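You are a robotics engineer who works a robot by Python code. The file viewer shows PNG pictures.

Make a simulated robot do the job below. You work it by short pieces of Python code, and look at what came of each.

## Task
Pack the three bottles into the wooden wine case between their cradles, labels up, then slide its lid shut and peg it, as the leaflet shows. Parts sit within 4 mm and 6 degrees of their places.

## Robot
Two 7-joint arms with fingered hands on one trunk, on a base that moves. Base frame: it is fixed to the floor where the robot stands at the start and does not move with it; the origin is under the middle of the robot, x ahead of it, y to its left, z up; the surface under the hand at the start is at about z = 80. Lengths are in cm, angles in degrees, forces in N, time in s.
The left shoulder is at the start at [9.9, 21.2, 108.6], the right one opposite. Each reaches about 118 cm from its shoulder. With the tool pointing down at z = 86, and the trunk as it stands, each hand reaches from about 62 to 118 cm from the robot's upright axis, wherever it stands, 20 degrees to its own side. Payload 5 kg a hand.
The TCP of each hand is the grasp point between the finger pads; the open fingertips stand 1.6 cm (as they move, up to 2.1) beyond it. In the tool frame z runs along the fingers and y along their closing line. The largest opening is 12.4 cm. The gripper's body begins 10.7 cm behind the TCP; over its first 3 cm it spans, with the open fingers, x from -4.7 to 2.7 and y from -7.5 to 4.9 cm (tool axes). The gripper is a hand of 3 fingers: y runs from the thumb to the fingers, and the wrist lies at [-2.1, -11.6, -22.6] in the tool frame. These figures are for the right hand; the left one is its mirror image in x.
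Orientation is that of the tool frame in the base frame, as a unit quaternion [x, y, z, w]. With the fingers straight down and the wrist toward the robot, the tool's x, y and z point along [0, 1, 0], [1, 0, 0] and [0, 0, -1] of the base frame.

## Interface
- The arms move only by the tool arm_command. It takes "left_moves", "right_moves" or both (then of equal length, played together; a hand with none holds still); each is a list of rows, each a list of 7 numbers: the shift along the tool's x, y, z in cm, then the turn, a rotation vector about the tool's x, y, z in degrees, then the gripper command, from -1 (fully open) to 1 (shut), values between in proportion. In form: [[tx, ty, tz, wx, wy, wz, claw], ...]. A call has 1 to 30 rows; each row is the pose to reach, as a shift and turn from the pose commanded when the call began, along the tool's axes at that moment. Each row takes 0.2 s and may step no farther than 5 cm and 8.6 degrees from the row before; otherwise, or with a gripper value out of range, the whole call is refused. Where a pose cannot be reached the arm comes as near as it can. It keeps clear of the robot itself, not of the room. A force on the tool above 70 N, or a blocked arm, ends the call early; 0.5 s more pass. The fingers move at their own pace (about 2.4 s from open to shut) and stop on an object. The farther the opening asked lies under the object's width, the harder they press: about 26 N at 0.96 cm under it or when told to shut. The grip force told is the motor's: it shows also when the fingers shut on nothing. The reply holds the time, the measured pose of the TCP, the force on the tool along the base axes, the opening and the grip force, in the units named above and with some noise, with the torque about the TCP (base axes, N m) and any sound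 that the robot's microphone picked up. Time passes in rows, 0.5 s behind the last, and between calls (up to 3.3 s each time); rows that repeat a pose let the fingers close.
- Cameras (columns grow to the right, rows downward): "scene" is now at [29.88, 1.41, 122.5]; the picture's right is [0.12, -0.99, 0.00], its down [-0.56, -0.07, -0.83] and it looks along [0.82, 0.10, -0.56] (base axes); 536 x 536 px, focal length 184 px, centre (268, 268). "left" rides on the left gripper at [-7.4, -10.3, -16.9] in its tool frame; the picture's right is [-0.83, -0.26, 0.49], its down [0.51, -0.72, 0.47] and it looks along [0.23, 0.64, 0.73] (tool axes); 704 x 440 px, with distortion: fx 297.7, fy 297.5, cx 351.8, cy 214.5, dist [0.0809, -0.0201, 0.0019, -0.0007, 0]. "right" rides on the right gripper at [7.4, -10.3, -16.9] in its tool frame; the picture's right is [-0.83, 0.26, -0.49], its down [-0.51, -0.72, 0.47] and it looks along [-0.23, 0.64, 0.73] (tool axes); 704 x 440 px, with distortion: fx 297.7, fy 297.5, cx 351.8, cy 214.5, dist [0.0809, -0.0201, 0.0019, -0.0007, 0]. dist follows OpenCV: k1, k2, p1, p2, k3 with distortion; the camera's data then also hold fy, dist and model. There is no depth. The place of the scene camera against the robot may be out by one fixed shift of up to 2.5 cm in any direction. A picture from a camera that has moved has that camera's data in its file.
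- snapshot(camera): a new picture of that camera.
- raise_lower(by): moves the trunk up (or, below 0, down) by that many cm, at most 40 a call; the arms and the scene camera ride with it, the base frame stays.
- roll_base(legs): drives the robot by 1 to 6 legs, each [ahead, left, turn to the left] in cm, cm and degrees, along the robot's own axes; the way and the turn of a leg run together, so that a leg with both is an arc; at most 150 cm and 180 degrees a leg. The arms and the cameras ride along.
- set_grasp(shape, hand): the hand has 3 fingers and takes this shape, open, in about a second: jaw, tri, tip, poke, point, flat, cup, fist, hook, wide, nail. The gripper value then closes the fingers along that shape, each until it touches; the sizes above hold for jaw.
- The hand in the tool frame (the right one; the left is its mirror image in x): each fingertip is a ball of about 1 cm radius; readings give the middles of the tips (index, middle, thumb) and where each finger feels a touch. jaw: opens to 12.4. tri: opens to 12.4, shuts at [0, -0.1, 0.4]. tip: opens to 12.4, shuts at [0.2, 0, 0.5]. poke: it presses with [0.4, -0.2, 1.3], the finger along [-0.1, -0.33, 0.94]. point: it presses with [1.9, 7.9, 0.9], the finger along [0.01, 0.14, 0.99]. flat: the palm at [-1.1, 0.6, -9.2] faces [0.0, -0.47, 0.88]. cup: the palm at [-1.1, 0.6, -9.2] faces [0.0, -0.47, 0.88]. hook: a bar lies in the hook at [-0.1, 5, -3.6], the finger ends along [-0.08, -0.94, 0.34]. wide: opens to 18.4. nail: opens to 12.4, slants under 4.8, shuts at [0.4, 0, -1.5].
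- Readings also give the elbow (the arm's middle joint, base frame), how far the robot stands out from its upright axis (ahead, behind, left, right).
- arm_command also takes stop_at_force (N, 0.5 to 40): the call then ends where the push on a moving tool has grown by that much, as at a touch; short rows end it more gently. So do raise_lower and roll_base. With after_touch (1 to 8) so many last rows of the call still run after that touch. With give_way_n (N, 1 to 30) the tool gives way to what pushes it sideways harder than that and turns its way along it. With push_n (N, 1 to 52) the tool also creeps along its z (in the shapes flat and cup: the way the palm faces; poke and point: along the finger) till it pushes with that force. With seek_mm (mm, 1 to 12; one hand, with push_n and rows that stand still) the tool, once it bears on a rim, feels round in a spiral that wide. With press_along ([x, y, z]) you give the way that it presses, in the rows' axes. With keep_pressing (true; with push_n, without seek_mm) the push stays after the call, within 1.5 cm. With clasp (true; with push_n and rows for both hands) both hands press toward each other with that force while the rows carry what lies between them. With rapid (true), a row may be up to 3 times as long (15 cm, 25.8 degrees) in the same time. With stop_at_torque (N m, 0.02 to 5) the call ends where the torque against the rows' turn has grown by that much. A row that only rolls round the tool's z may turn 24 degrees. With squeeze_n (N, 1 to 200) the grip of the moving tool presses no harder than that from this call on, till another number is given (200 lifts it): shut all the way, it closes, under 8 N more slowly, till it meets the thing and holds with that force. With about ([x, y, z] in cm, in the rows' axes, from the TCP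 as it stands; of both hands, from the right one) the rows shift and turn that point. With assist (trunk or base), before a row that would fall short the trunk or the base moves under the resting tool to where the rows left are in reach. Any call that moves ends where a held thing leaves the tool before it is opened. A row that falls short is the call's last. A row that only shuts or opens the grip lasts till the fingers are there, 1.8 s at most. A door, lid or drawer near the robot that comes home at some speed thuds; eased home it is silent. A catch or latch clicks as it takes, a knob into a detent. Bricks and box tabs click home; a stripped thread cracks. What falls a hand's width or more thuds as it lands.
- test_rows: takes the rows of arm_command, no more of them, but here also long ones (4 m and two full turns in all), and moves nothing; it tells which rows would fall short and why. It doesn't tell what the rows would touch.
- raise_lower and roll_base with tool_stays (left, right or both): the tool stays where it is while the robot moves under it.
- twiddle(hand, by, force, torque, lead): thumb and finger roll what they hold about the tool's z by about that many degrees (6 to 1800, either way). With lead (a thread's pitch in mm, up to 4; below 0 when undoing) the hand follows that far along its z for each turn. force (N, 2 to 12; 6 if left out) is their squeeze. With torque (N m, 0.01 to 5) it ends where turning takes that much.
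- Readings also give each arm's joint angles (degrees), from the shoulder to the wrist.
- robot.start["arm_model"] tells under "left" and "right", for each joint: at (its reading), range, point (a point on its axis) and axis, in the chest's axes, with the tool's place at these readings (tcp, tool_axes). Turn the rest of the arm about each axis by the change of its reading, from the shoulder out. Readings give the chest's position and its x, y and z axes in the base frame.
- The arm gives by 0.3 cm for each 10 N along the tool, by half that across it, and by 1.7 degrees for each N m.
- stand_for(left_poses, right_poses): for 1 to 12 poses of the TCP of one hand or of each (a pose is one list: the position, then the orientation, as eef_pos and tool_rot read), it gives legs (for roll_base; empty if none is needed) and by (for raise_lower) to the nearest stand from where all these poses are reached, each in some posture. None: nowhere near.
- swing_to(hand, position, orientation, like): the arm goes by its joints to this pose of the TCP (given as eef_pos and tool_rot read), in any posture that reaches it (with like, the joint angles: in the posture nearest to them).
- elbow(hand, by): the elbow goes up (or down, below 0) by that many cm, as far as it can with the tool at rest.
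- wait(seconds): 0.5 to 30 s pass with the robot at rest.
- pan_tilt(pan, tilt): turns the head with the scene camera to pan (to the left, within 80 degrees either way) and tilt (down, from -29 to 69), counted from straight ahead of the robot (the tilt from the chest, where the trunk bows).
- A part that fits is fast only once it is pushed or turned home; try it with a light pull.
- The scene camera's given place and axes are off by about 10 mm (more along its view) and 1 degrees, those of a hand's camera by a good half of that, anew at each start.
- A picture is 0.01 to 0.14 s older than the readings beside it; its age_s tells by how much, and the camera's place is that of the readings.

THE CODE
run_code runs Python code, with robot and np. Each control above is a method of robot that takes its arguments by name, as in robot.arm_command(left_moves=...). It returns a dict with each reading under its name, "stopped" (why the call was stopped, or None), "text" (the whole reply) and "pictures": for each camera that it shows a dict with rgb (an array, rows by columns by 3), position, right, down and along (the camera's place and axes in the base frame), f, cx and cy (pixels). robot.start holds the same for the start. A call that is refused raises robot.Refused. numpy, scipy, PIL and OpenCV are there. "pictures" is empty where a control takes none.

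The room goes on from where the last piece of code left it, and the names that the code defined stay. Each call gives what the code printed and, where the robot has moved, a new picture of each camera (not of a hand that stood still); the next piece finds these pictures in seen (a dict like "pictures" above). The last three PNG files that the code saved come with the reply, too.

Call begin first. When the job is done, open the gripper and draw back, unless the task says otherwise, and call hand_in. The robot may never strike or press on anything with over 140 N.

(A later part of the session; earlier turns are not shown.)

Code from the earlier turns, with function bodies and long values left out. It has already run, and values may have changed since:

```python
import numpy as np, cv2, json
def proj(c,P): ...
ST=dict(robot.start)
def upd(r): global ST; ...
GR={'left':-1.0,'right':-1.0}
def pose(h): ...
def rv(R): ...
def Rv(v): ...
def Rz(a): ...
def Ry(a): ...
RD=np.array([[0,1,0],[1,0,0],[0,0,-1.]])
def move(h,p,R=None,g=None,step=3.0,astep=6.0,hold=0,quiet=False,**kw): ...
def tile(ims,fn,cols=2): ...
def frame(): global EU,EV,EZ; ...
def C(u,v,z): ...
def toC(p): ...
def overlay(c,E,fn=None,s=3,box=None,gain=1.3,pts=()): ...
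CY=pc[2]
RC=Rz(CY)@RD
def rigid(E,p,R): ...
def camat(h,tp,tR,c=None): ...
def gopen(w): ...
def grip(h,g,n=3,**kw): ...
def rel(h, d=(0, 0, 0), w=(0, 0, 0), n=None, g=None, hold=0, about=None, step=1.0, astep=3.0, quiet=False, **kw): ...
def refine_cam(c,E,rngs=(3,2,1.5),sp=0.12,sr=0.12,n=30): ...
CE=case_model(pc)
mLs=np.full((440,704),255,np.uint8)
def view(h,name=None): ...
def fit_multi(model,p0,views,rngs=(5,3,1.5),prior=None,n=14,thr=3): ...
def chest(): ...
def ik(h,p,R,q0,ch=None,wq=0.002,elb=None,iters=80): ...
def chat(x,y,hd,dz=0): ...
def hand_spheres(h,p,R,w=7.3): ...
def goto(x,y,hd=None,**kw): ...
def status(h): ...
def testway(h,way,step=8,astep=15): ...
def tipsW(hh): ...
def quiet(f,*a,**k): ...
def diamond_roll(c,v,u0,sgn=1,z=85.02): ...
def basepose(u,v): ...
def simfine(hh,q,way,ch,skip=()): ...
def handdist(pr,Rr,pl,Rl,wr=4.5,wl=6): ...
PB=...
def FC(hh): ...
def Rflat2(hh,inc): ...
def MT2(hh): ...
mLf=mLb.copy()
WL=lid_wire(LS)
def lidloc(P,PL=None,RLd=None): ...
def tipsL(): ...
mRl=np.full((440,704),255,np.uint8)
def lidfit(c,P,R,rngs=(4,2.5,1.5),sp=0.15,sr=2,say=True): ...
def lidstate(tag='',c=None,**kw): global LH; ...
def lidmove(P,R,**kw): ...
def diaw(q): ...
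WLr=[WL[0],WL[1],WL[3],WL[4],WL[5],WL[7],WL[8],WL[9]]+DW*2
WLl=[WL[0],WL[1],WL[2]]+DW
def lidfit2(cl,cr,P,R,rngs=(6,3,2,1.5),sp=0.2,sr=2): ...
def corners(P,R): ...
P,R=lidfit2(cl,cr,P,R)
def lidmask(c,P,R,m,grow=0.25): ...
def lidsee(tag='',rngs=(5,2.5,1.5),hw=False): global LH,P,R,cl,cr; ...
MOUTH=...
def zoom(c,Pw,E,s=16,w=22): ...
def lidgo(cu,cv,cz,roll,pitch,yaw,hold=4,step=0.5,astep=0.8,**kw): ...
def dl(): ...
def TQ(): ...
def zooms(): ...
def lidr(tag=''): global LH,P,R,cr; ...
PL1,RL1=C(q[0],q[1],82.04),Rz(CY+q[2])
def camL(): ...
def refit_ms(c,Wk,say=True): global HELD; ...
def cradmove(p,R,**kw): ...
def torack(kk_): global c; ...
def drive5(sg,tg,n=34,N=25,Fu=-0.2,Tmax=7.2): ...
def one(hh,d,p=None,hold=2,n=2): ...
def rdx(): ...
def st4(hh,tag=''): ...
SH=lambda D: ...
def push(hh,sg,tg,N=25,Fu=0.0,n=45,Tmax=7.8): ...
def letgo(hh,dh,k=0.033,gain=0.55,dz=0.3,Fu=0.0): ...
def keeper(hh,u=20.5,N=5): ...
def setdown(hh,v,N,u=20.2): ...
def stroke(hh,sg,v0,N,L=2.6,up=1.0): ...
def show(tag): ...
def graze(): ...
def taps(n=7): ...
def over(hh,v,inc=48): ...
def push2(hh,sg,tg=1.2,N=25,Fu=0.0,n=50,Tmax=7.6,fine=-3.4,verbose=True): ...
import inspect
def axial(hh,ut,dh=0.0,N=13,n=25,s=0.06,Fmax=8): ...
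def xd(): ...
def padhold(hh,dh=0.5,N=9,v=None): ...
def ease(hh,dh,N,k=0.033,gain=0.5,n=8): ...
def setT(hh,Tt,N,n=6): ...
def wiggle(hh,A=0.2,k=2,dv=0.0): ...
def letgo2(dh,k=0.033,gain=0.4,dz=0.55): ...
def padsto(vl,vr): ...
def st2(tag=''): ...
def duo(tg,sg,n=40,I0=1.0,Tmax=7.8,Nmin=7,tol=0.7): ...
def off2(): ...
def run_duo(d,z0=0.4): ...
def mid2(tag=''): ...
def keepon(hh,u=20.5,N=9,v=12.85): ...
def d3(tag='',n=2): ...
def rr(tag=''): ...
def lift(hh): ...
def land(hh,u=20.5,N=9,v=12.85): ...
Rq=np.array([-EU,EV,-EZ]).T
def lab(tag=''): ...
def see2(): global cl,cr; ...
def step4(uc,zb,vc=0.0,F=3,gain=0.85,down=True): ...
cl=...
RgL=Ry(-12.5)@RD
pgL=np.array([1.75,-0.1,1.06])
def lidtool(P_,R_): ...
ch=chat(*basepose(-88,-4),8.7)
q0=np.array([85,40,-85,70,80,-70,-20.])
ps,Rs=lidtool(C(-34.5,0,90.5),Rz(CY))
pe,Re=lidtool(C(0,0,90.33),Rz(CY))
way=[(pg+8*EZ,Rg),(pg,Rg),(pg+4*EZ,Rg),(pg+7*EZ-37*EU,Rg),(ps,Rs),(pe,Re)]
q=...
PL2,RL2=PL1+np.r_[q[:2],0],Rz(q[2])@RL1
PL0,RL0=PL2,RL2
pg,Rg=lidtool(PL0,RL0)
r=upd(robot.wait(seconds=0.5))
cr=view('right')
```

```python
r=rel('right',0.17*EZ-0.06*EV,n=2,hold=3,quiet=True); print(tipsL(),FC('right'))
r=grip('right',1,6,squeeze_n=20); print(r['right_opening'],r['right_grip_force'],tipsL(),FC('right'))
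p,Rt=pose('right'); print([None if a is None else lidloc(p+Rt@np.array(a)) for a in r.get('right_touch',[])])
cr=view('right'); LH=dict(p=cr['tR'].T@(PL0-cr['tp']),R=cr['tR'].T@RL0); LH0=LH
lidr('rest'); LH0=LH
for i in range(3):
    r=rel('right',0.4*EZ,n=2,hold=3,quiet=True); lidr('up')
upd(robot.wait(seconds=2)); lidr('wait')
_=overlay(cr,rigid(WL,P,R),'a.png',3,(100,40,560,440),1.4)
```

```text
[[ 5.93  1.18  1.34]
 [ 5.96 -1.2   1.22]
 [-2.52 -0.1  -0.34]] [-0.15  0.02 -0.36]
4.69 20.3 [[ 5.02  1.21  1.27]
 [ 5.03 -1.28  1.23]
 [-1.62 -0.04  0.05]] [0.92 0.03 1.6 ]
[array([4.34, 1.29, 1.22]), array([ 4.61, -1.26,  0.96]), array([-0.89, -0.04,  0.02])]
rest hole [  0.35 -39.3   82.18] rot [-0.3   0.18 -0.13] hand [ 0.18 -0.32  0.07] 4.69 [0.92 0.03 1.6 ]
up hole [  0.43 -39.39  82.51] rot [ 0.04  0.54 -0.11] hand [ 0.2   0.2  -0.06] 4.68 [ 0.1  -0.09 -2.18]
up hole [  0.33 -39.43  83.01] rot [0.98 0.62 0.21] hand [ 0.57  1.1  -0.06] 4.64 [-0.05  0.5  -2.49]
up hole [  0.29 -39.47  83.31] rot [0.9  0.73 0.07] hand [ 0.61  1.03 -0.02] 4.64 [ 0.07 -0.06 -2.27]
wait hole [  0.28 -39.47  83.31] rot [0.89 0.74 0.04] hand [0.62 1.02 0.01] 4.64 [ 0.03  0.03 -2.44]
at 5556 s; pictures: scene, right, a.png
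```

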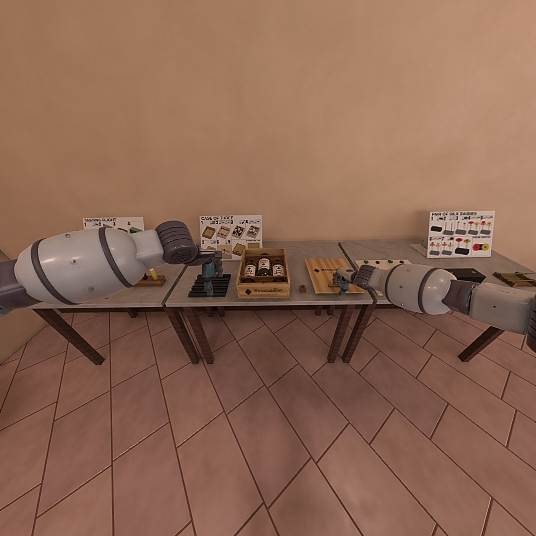

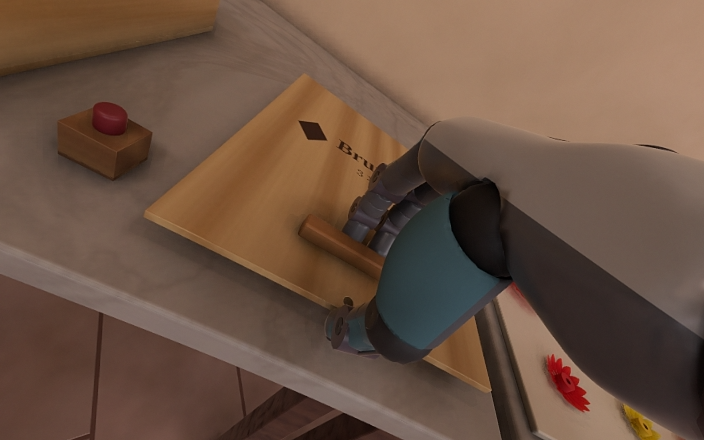

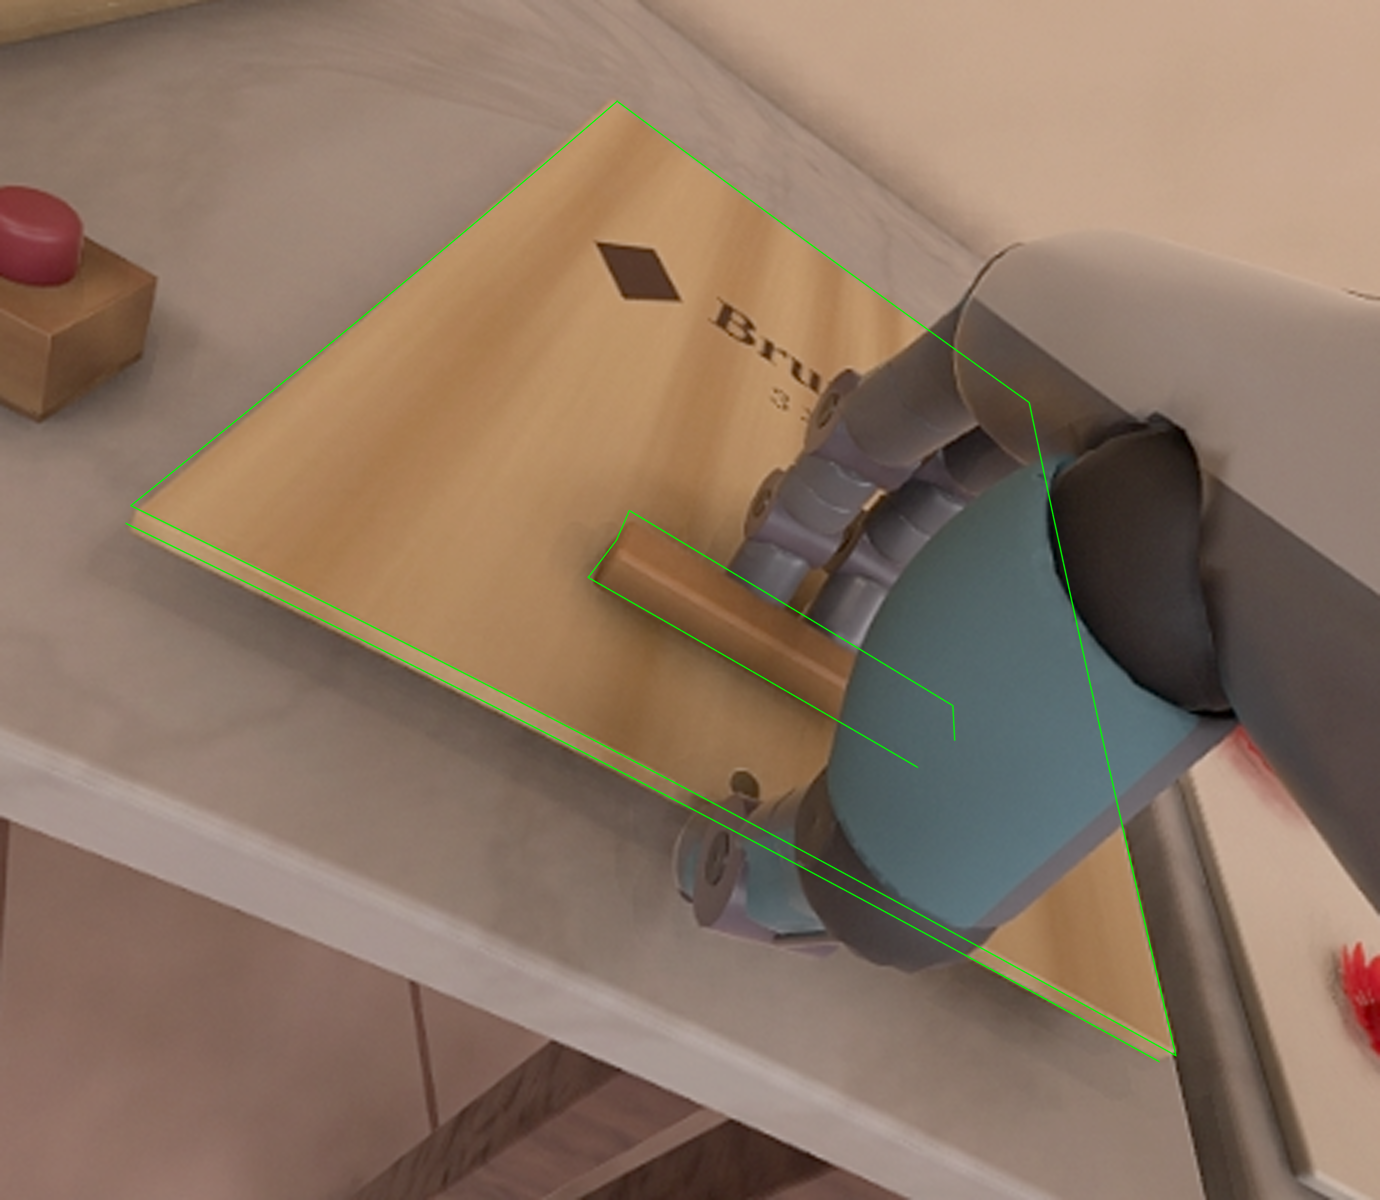

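```python
Rl_=Rz(CY)
r=lidmove(C(0,-39.5,86.5),Rl_,step=0.8,astep=1,quiet=True); assert not r['stopped'],r['stopped']
r=lidmove(C(-37,-39.5,88.5),Rl_,step=2,hold=3,quiet=True); assert not r['stopped'],r['stopped']; lidr('back')
move('left',C(-3,9.5,105),RC,hold=2,quiet=True)
r=lidmove(C(-36,0,91.0),Rl_,step=2,hold=4,quiet=True); assert not r['stopped'],r['stopped']; lidr('front'); status('right'); status('left')
print('hand gap',handdist(*pose('right'),*pose('left')))
for i in range(2): lidsee('see')
print(dl(),ST['right_touch'])
overlay(cl,rigid(WL,P,R)+CE,'a.png',3,(200,60,704,440),1.4); _=overlay(cr,rigid(WL,P,R)+CE,'b.png',4,(100,0,500,280),1.4)
```

```text
back hole [-36.77 -39.82  88.5 ] rot [-0.88  0.27 -0.55] hand [ 0.84 -0.09  0.36] 4.54 [-0.57  0.11 -2.21]
front hole [-36.03   0.1   90.79] rot [-0.36 -0.25 -0.45] hand [ 0.62 -0.5   0.54] 4.52 [-0.01  0.13 -2.39]
right q [71.0, 31.4, -92.1, 126.5, 6.1, -94.9, 92.3] elbow [12.39, -43.05, 111.81] arm clr (np.float64(43.88), 'caseF', 8)
left q [92.4, 36.3, -82.2, 87.3, 51.3, -67.8, 56.0] elbow [2.17, 46.13, 127.82] arm clr (np.float64(28.97), 'caseL', 8)
hand gap (np.float64(23.0), 7, 1)
see hole [-36.15   0.13  90.92] rot [-0.24 -0.19 -0.24] L [-4.2  12.79 90.47] R [ -4.3  -12.81  90.58] | med 0.20 hand [ 0.68 -0.33  0.42] 4.52 
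see hole [-36.15   0.11  90.89] rot [-0.08 -0.2  -0.21] L [-4.2  12.79 90.49] R [ -4.29 -12.81  90.52] | med 0.20 hand [ 0.66 -0.14  0.44] 4.52 
[ 4.2  5.1 -5.5] [[1.2, 2.56, 0.44], [-1.24, 2.62, 0.31], [0.16, -2.76, 0.51]]
at 5569 s; pictures: scene, right, left, a.png, b.png
```

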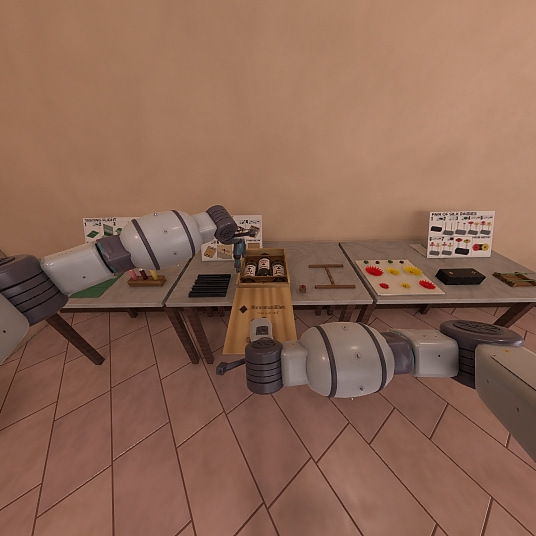

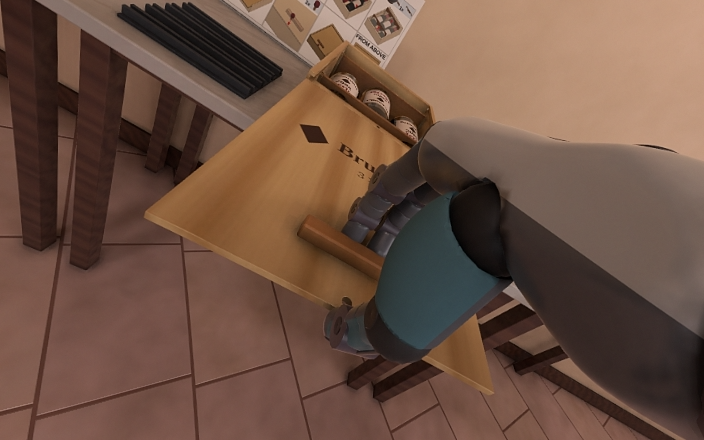

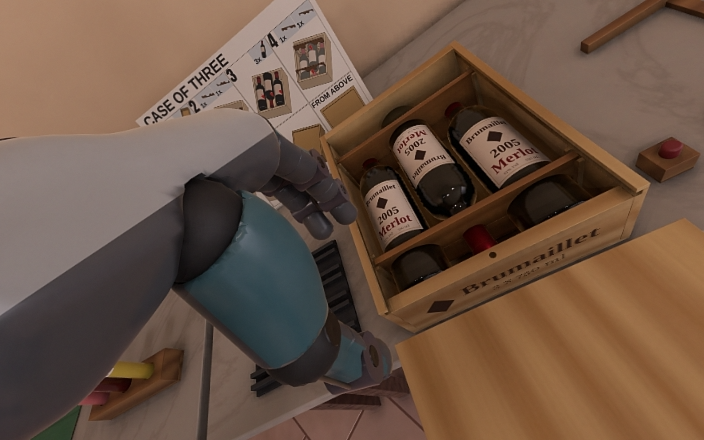

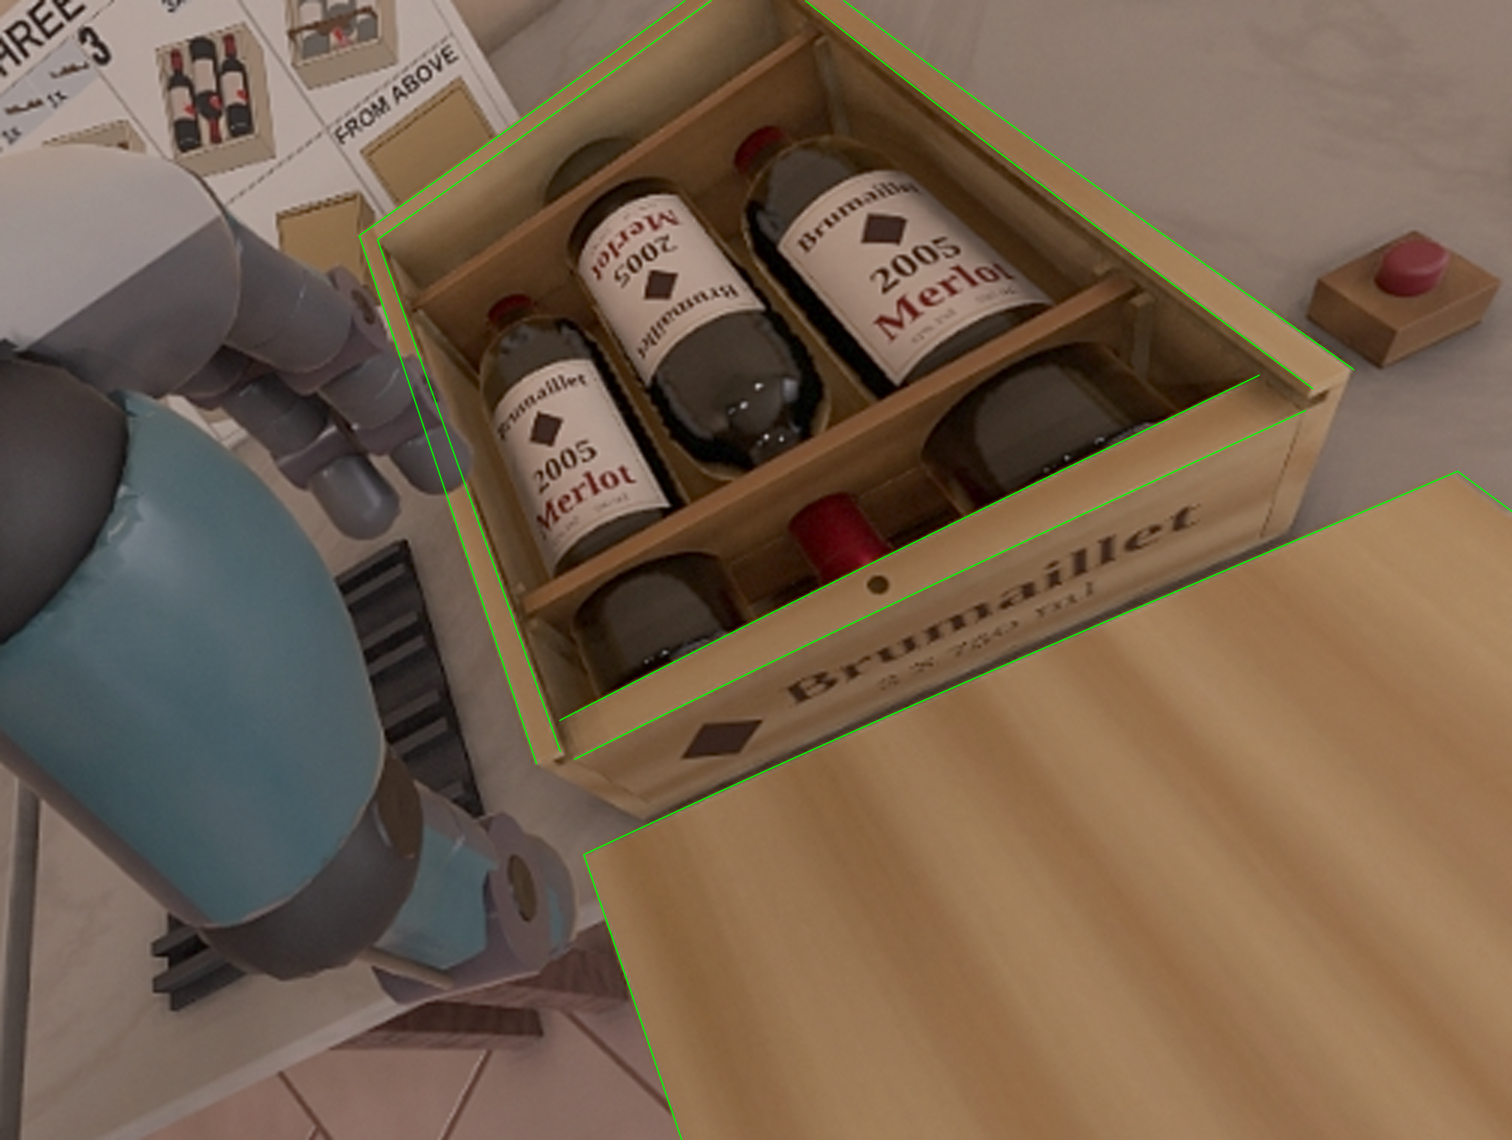

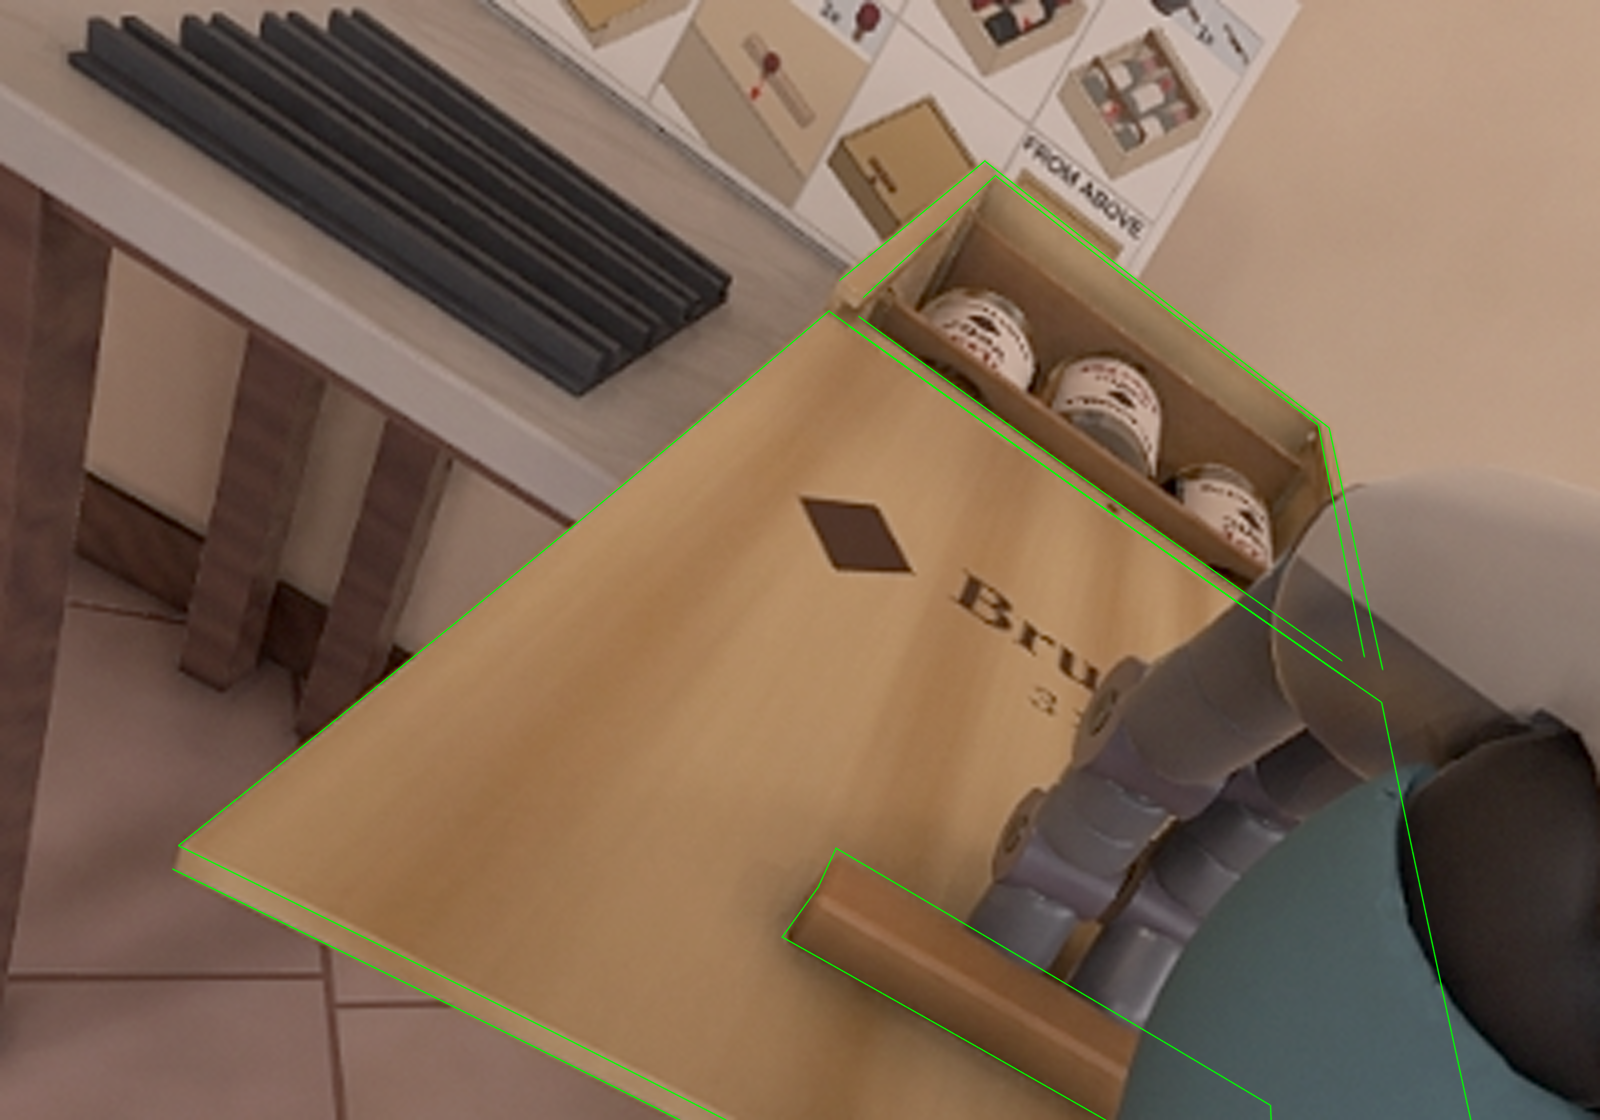

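```python
lidgo(-2.2,11.95,90.3,0,0.2,-3); lidsee('a')
lidgo(-2.0,11.95,90.3,0,0.2,-3); lidsee('b'); print(dl())
Rk=Rz(35)@Rflat2('left',47); KU=12.0
kp=lambda z: C(KU,12.85,z)-Rk@MT2('left')
way=[(C(-3,20,106),Rv(0.5*rv(Rk@RC.T))@RC),(kp(101),Rk),(kp(94),Rk)]
simfine('left',np.array(ST['left_joint angles']),way,chest()); testway('left',way); print([toC(w[0]) for w in way])
move('left',*way[0],quiet=True)
upd(robot.set_grasp(shape='flat',hand='left')); GR['left']=-1.0
move('left',*way[1],quiet=True); r=move('left',*way[2],hold=3,quiet=True); status('left'); print(tipsW('left'))
lidr('check')
cl=view('left'); _=overlay(cl,rigid(WL,P,R)+CE,'a.png',2,None,1.4)
```

```text
a hole [-34.67   0.69  90.82] rot [-0.4  -0.01 -2.66] L [-2.21 11.99 90.24] R [ -3.4  -13.58  90.42] | med 0.18 hand [ 0.59 -0.48  0.24] 4.52 
b hole [-34.53   0.94  90.71] rot [ 0.14  0.03 -3.19] L [-1.97 11.94 90.23] R [ -3.39 -13.62  90.17] | med 0.18 hand [ 0.59 -0.57  0.25] 4.52 
[ 4.2  5.1 -5.6]
     [ 94.  41. -81.  76.  77. -64.   7.] maxstep 10 minq6 63 margin 49 (np.float64(31.35), 'caseL')
     [ 95.  24. -79.  39.  92. -76. -43.] maxstep 11 minq6 63 margin 37 (np.float64(29.05), 'caseL')
     [ 91.  22. -79.  34.  91. -71. -46.] maxstep 11 minq6 63 margin 32 (np.float64(22.63), 'caseL')
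5 rows: every row is in reach
left fingertips at the last pose, as now bent (base frame): [[56.2, 28.9, 93.8], [57.9, 30.6, 94.0], [50.3, 36.9, 97.5]]
[array([ -3.,  20., 106.]), array([  3.08,  22.85, 102.91]), array([ 3.08, 22.85, 95.91])]
left q [91.3, 22.4, -78.4, 35.3, 90.9, -71.5, -46.0] elbow [8.78, 36.61, 125.84] arm clr (np.float64(22.71), 'caseL', 8)
[[ 8.74 11.89 94.79]
 [11.76 12.91 93.8 ]
 [ 3.65 13.12 99.05]]
check hole [-34.43   0.84  90.66] rot [-0.41 -0.01 -2.87] hand [ 0.5  -1.   -0.19] 4.52 [-0.13  0.03 -2.14]
at 5578 s; pictures: scene, right, left, a.png
```

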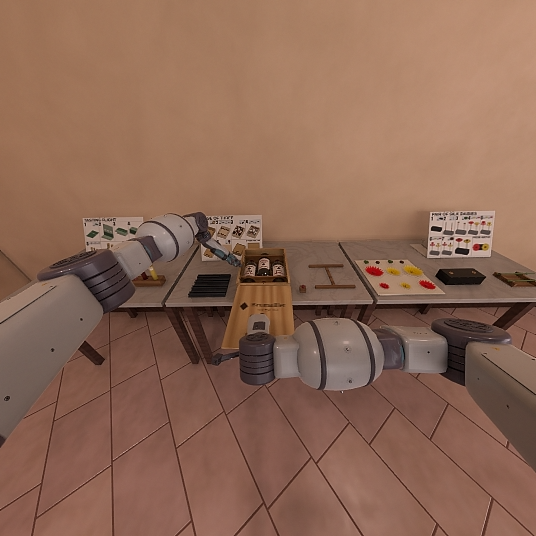

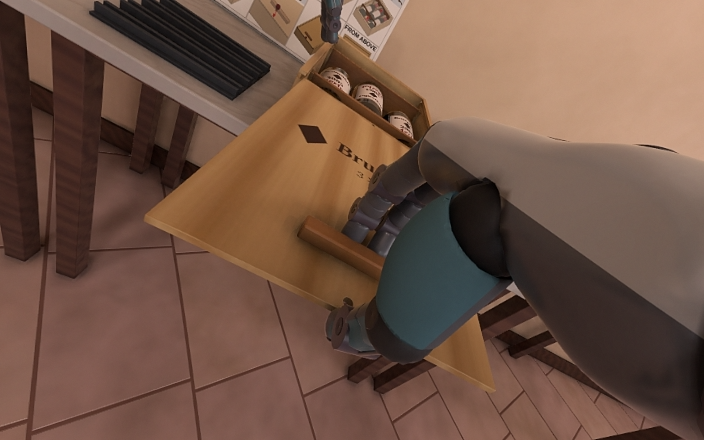

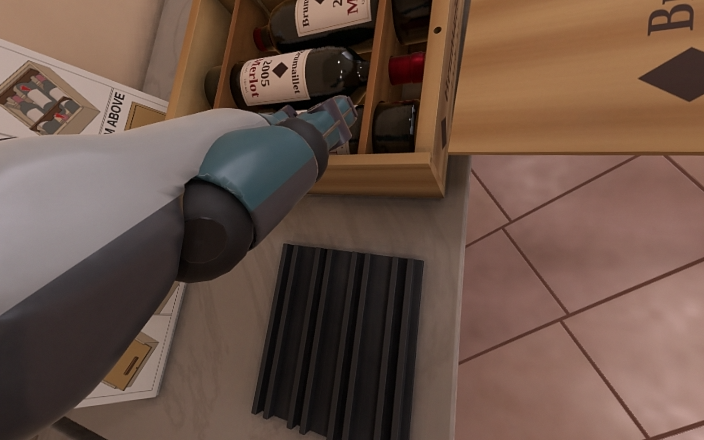

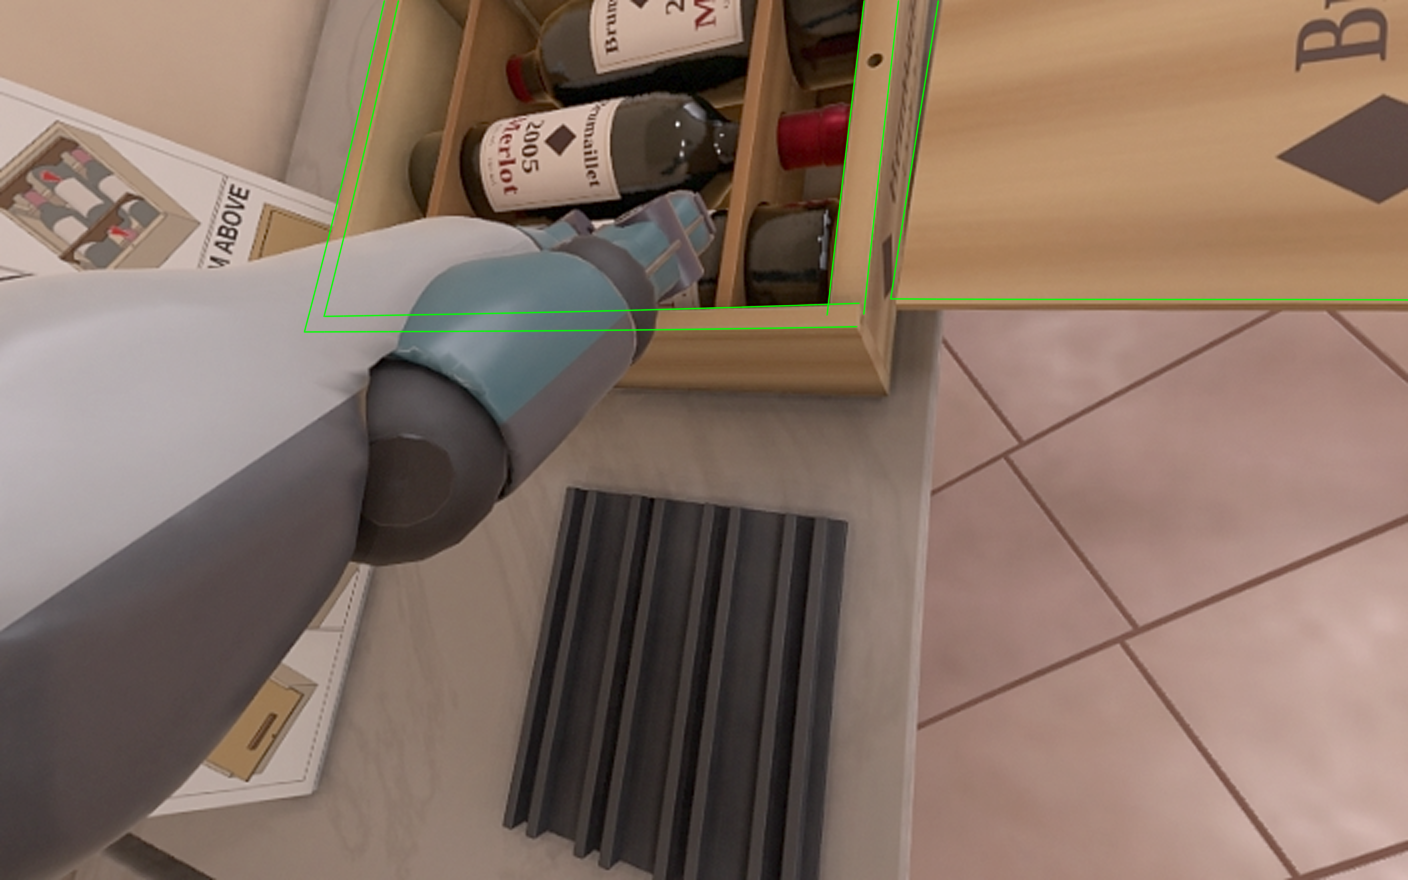

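```python
mLs0=mLs; mLs=mLf
c0=view('left'); c0['mask']=lidmask(c0,P,R,mLf,0.5); c1=quiet(refine_cam,c0,CE,rngs=(4,2.5,1.5),sp=0.2,sr=0.2)
tip_=pose('left')[0]+pose('left')[1]@np.array(ST['left_fingertips'][1])
off=(c1['tp']+c1['tR']@np.array(ST['left_fingertips'][1]))-(c0['tp']+c0['tR']@np.array(ST['left_fingertips'][1])); print('cam says tip off by',np.round([off@EU,off@EV,off[2]],2))
def land2(hh='left',u=12.0,N=9,v=12.85,yaw=35):
    bk=Rz(yaw)@EV
    t_=tipsW(hh)[1]; rel(hh,(v-t_[1])*EV+(u-t_[0])*EU+(93.0-t_[2])*EZ,hold=3,quiet=True)
    t_=tipsW(hh)[1]; r=rel(hh,(91.85-N*0.11-t_[2])*EZ+0.02*N*bk,n=1,hold=3,quiet=True); print(FC(hh),tipsW(hh)[1],r.get(hh+'_touch'))
    Rt=pose(hh)[1]
    r=upd(robot.arm_command(**{hh+'_moves':[[0,0,0,0,0,0,GR[hh]]]*3},push_n=N,press_along=[float(x) for x in Rt.T@(-EZ)],keep_pressing=True))
    print(FC(hh),tipsW(hh)[1],r.get(hh+'_touch')); return r
def dM(): return 'M %.1f K %s'%(diamond_roll(cl,0,PB['2'][0],-1,z=85.0),FC('left'))
lidsee('pre'); print(dM())
land2(v=12.85-float(np.clip(off@EV,-0.25,0.25)))
lidsee('keeper'); print(dM())
lidgo(-1.5,11.95,90.3,0,0.2,-3); lidsee('b'); print(dM())
overlay(cl,rigid(WLl,P,R)+CE,'a.png',3,(300,0,704,240),1.4)
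_=tile([zoom(cl,C(-0.8,12.6,90),[],12),zoom(cr,C(-0.8,12.6,90),MOUTH+rigid(WL,P,R),12),zoom(cr,C(-0.8,12.6,90),[],12)],'b.png',3)
```

```text
cam says tip off by [ 0.02 -0.    0.07]
pre hole [-34.55   0.88  90.85] rot [-0.35  0.26 -2.56] L [-2.11 12.24 90.13] R [ -3.26 -13.34  90.29] | med 0.17 hand [ 0.84 -0.88 -0.41] 4.52 
M 3.9 K [ 0.14  0.07 -0.27]
[-1.17  1.55  6.82] [12.1  12.93 91.76] [None, [1.49, 13.4, -1.94], None]
[-1.52  0.67  7.37] [12.01 12.9  91.71] [None, [1.5, 13.42, -1.82], None]
keeper hole [-34.64   0.85  90.83] rot [-0.42  0.25 -2.63] L [-2.19 12.17 90.09] R [ -3.36 -13.4   90.29] | med 0.21 hand [ 0.9  -0.88 -0.37] 4.52 
M 3.9 K [-1.52  0.67  7.37]
b hole [-33.85   0.89  91.01] rot [ 0.84  0.1  -3.81] L [-1.17 11.55 90.62] R [ -2.87 -14.    90.25] | med 0.19 hand [ 0.68 -0.21  0.68] 4.56 
M 3.5 K [-0.82  0.34  8.55]
at 5583 s; pictures: scene, right, left, a.png, b.png
```

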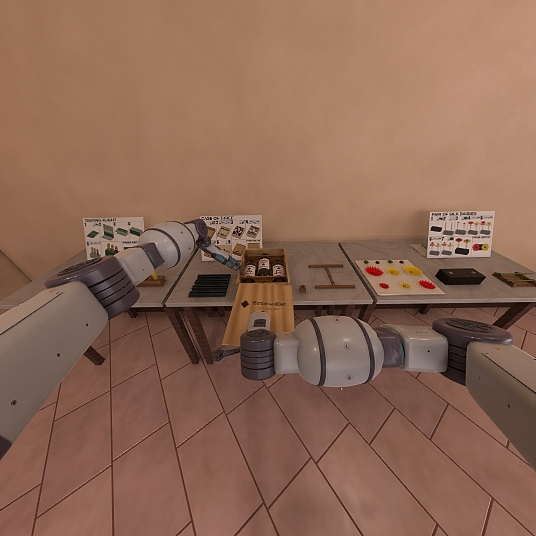

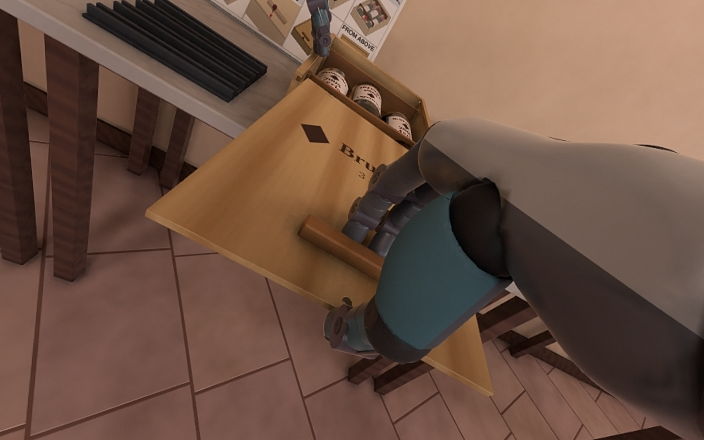

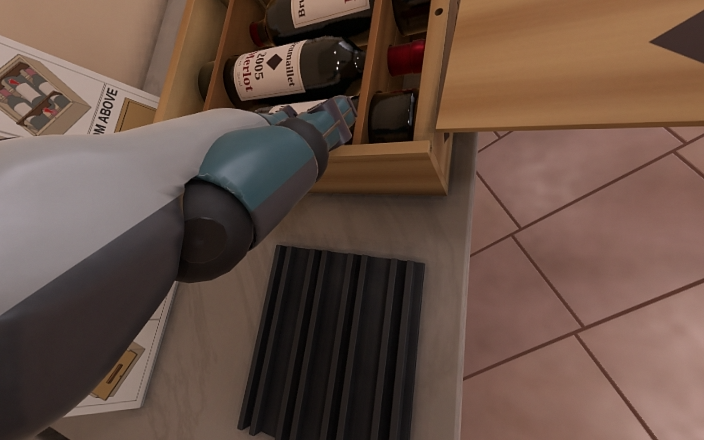

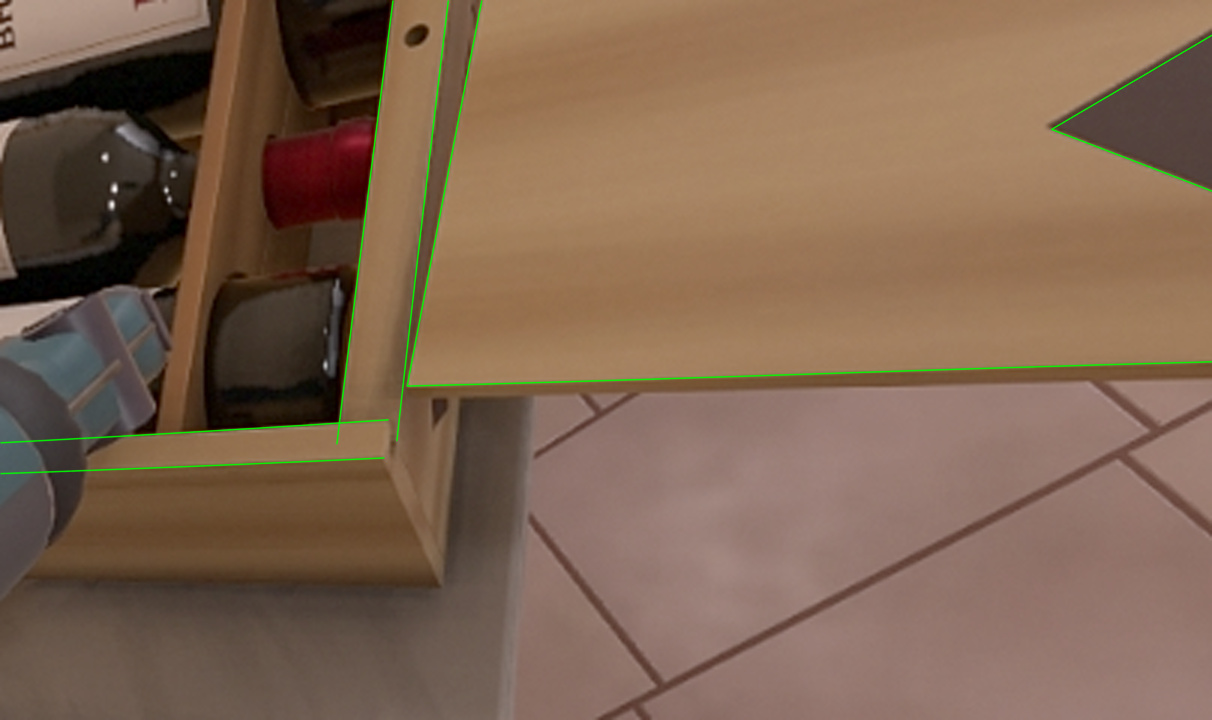

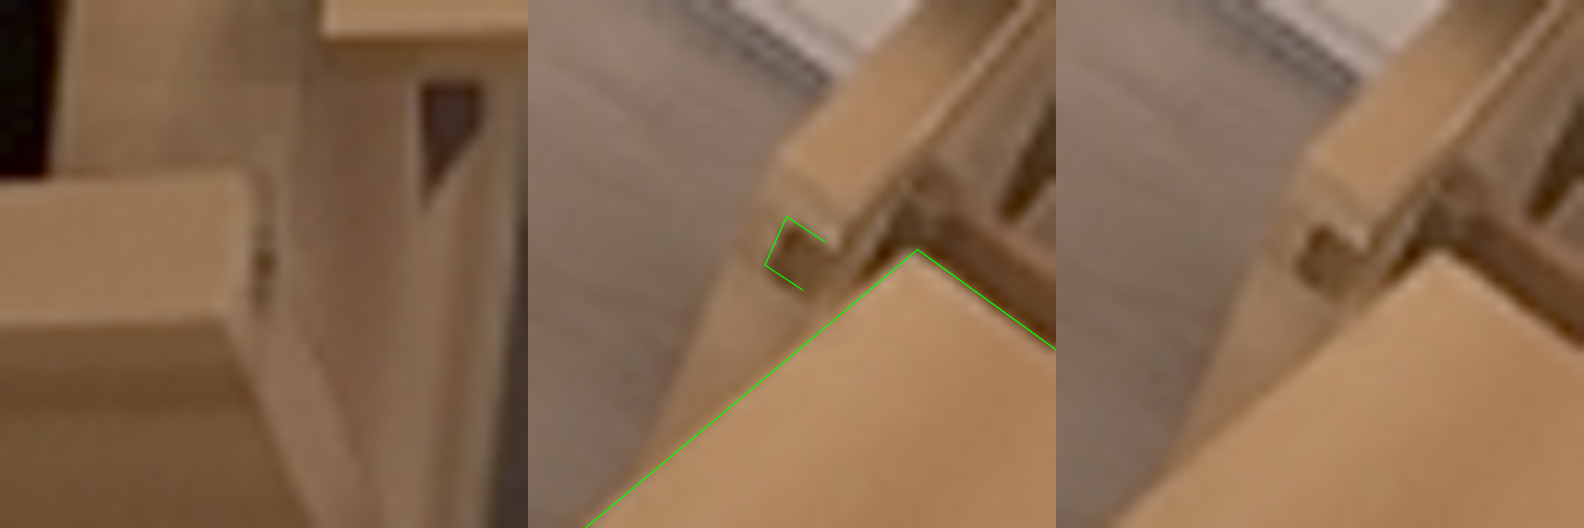

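```python
lidgo(-1.2,11.8,90.4,0.25,0.15,-3.3,step=0.15,astep=0.2); lidsee('level'); print(dM())
k_=corners(P,R)
if 11.5<k_[0,1]<12.15 and k_[:,2].min()>90.05:
    r=rel('right',(0.25-k_[0,0])*EU,step=0.25,hold=4,quiet=True,stop_at_force=2.5); print(r['stopped']); lidsee('over'); print(FC('right'),TQ(),dM())
overlay(cl,rigid(WLl,P,R)+CE,'a.png',3,(300,0,704,240),1.4)
_=tile([zoom(cl,C(-0.8,12.6,90),[],12),zoom(cr,C(-0.8,12.6,90),MOUTH+rigid(WL,P,R),12),zoom(cr,C(-0.8,12.6,90),[],12)],'b.png',3)
```

```text
level hole [-33.84   0.73  90.94] rot [ 0.49  0.23 -1.9 ] L [-1.53 12.47 90.41] R [ -2.38 -13.12  90.2 ] | med 0.20 hand [ 0.8   0.25 -0.65] 4.53 
M 4.0 K [-0.33  0.29  9.44]
at 5585 s; pictures: scene, a.png, b.png
```

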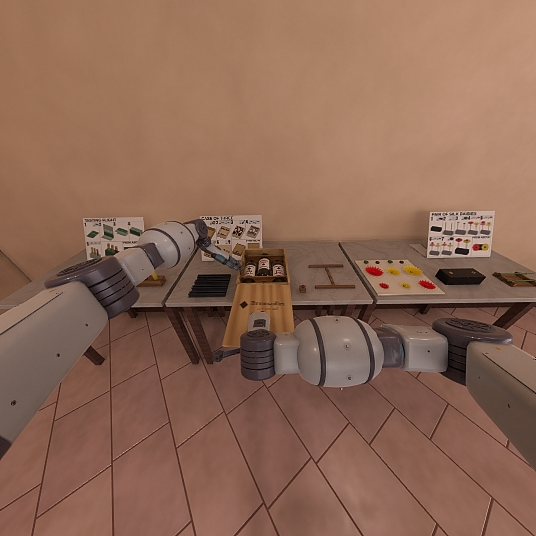

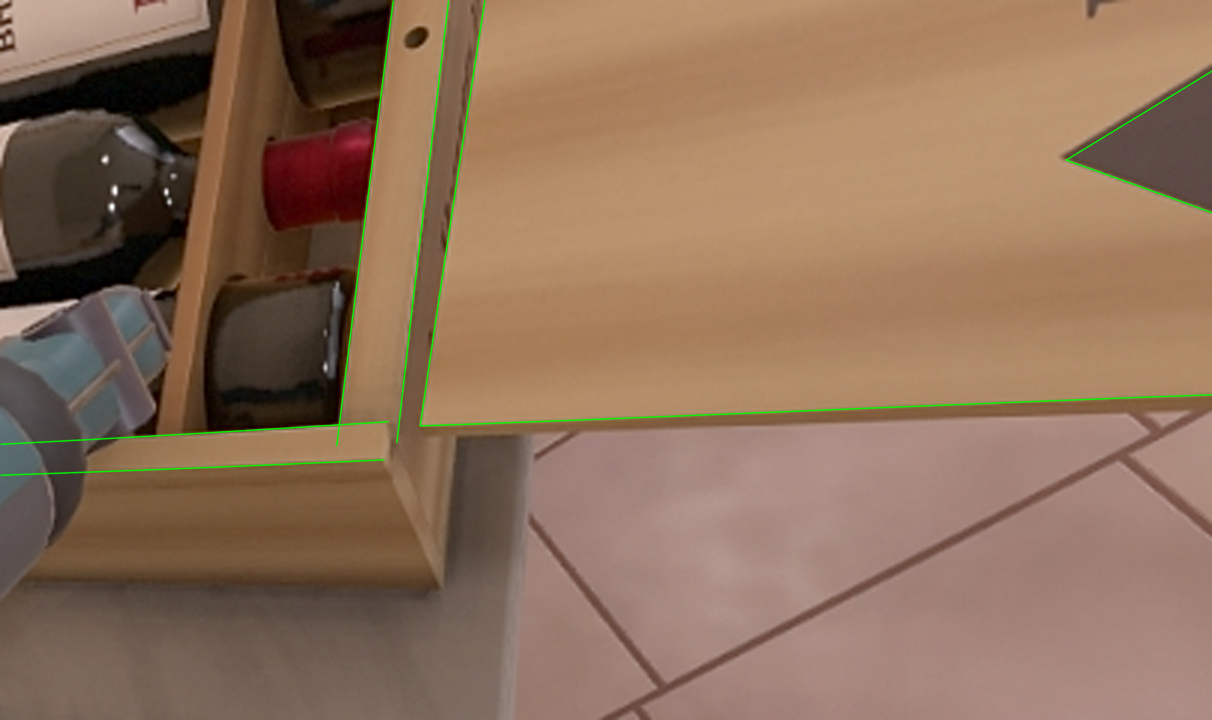

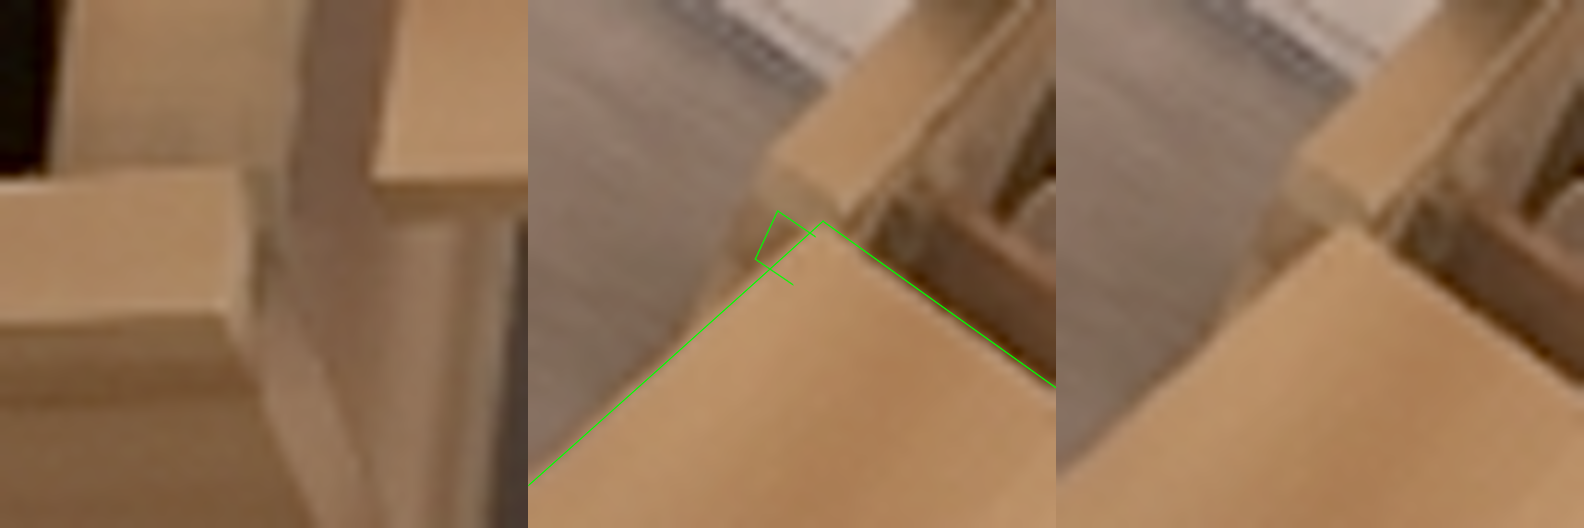

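```python
tp,tR=pose('right')
r=rel('right',0*EZ,-0.9*EZ-0.2*EU,n=5,about=tp,hold=4,quiet=True); lidsee('turn'); print(dM())
k_=corners(P,R)
if 11.1<k_[0,1]<12.15 and k_[:,2].min()>90.05:
    r=rel('right',(0.25-k_[0,0])*EU,step=0.25,hold=4,quiet=True,stop_at_force=2.5); print(r['stopped']); lidsee('over'); print(FC('right'),TQ(),dM())
overlay(cl,rigid(WLl,P,R)+CE,'a.png',3,(300,0,704,240),1.4)
_=tile([zoom(cl,C(-0.8,12.6,90),[],12),zoom(cr,C(-0.8,12.6,90),MOUTH+rigid(WL,P,R),12),zoom(cr,C(-0.8,12.6,90),[],12)],'b.png',3)
```

```text
turn hole [-33.82   0.89  90.88] rot [ 0.04  0.2  -3.09] L [-1.28 11.96 90.28] R [ -2.66 -13.61  90.26] | med 0.20 hand [ 0.87  0.18 -0.56] 4.53 
M 4.3 K [-0.27 -0.41  8.87]
None
over hole [-32.23   0.86  90.98] rot [-0.36  0.09 -4.16] L [ 0.51 11.3  90.36] R [ -1.35 -14.23  90.52] | med 0.26 hand [ 0.74 -0.34  0.56] 4.58 
[-0.12 -0.36 -2.23] [0.04 0.27 0.  ] M 3.9 K [-0.02 -0.41  8.68]
at 5590 s; pictures: scene, right, a.png, b.png
```

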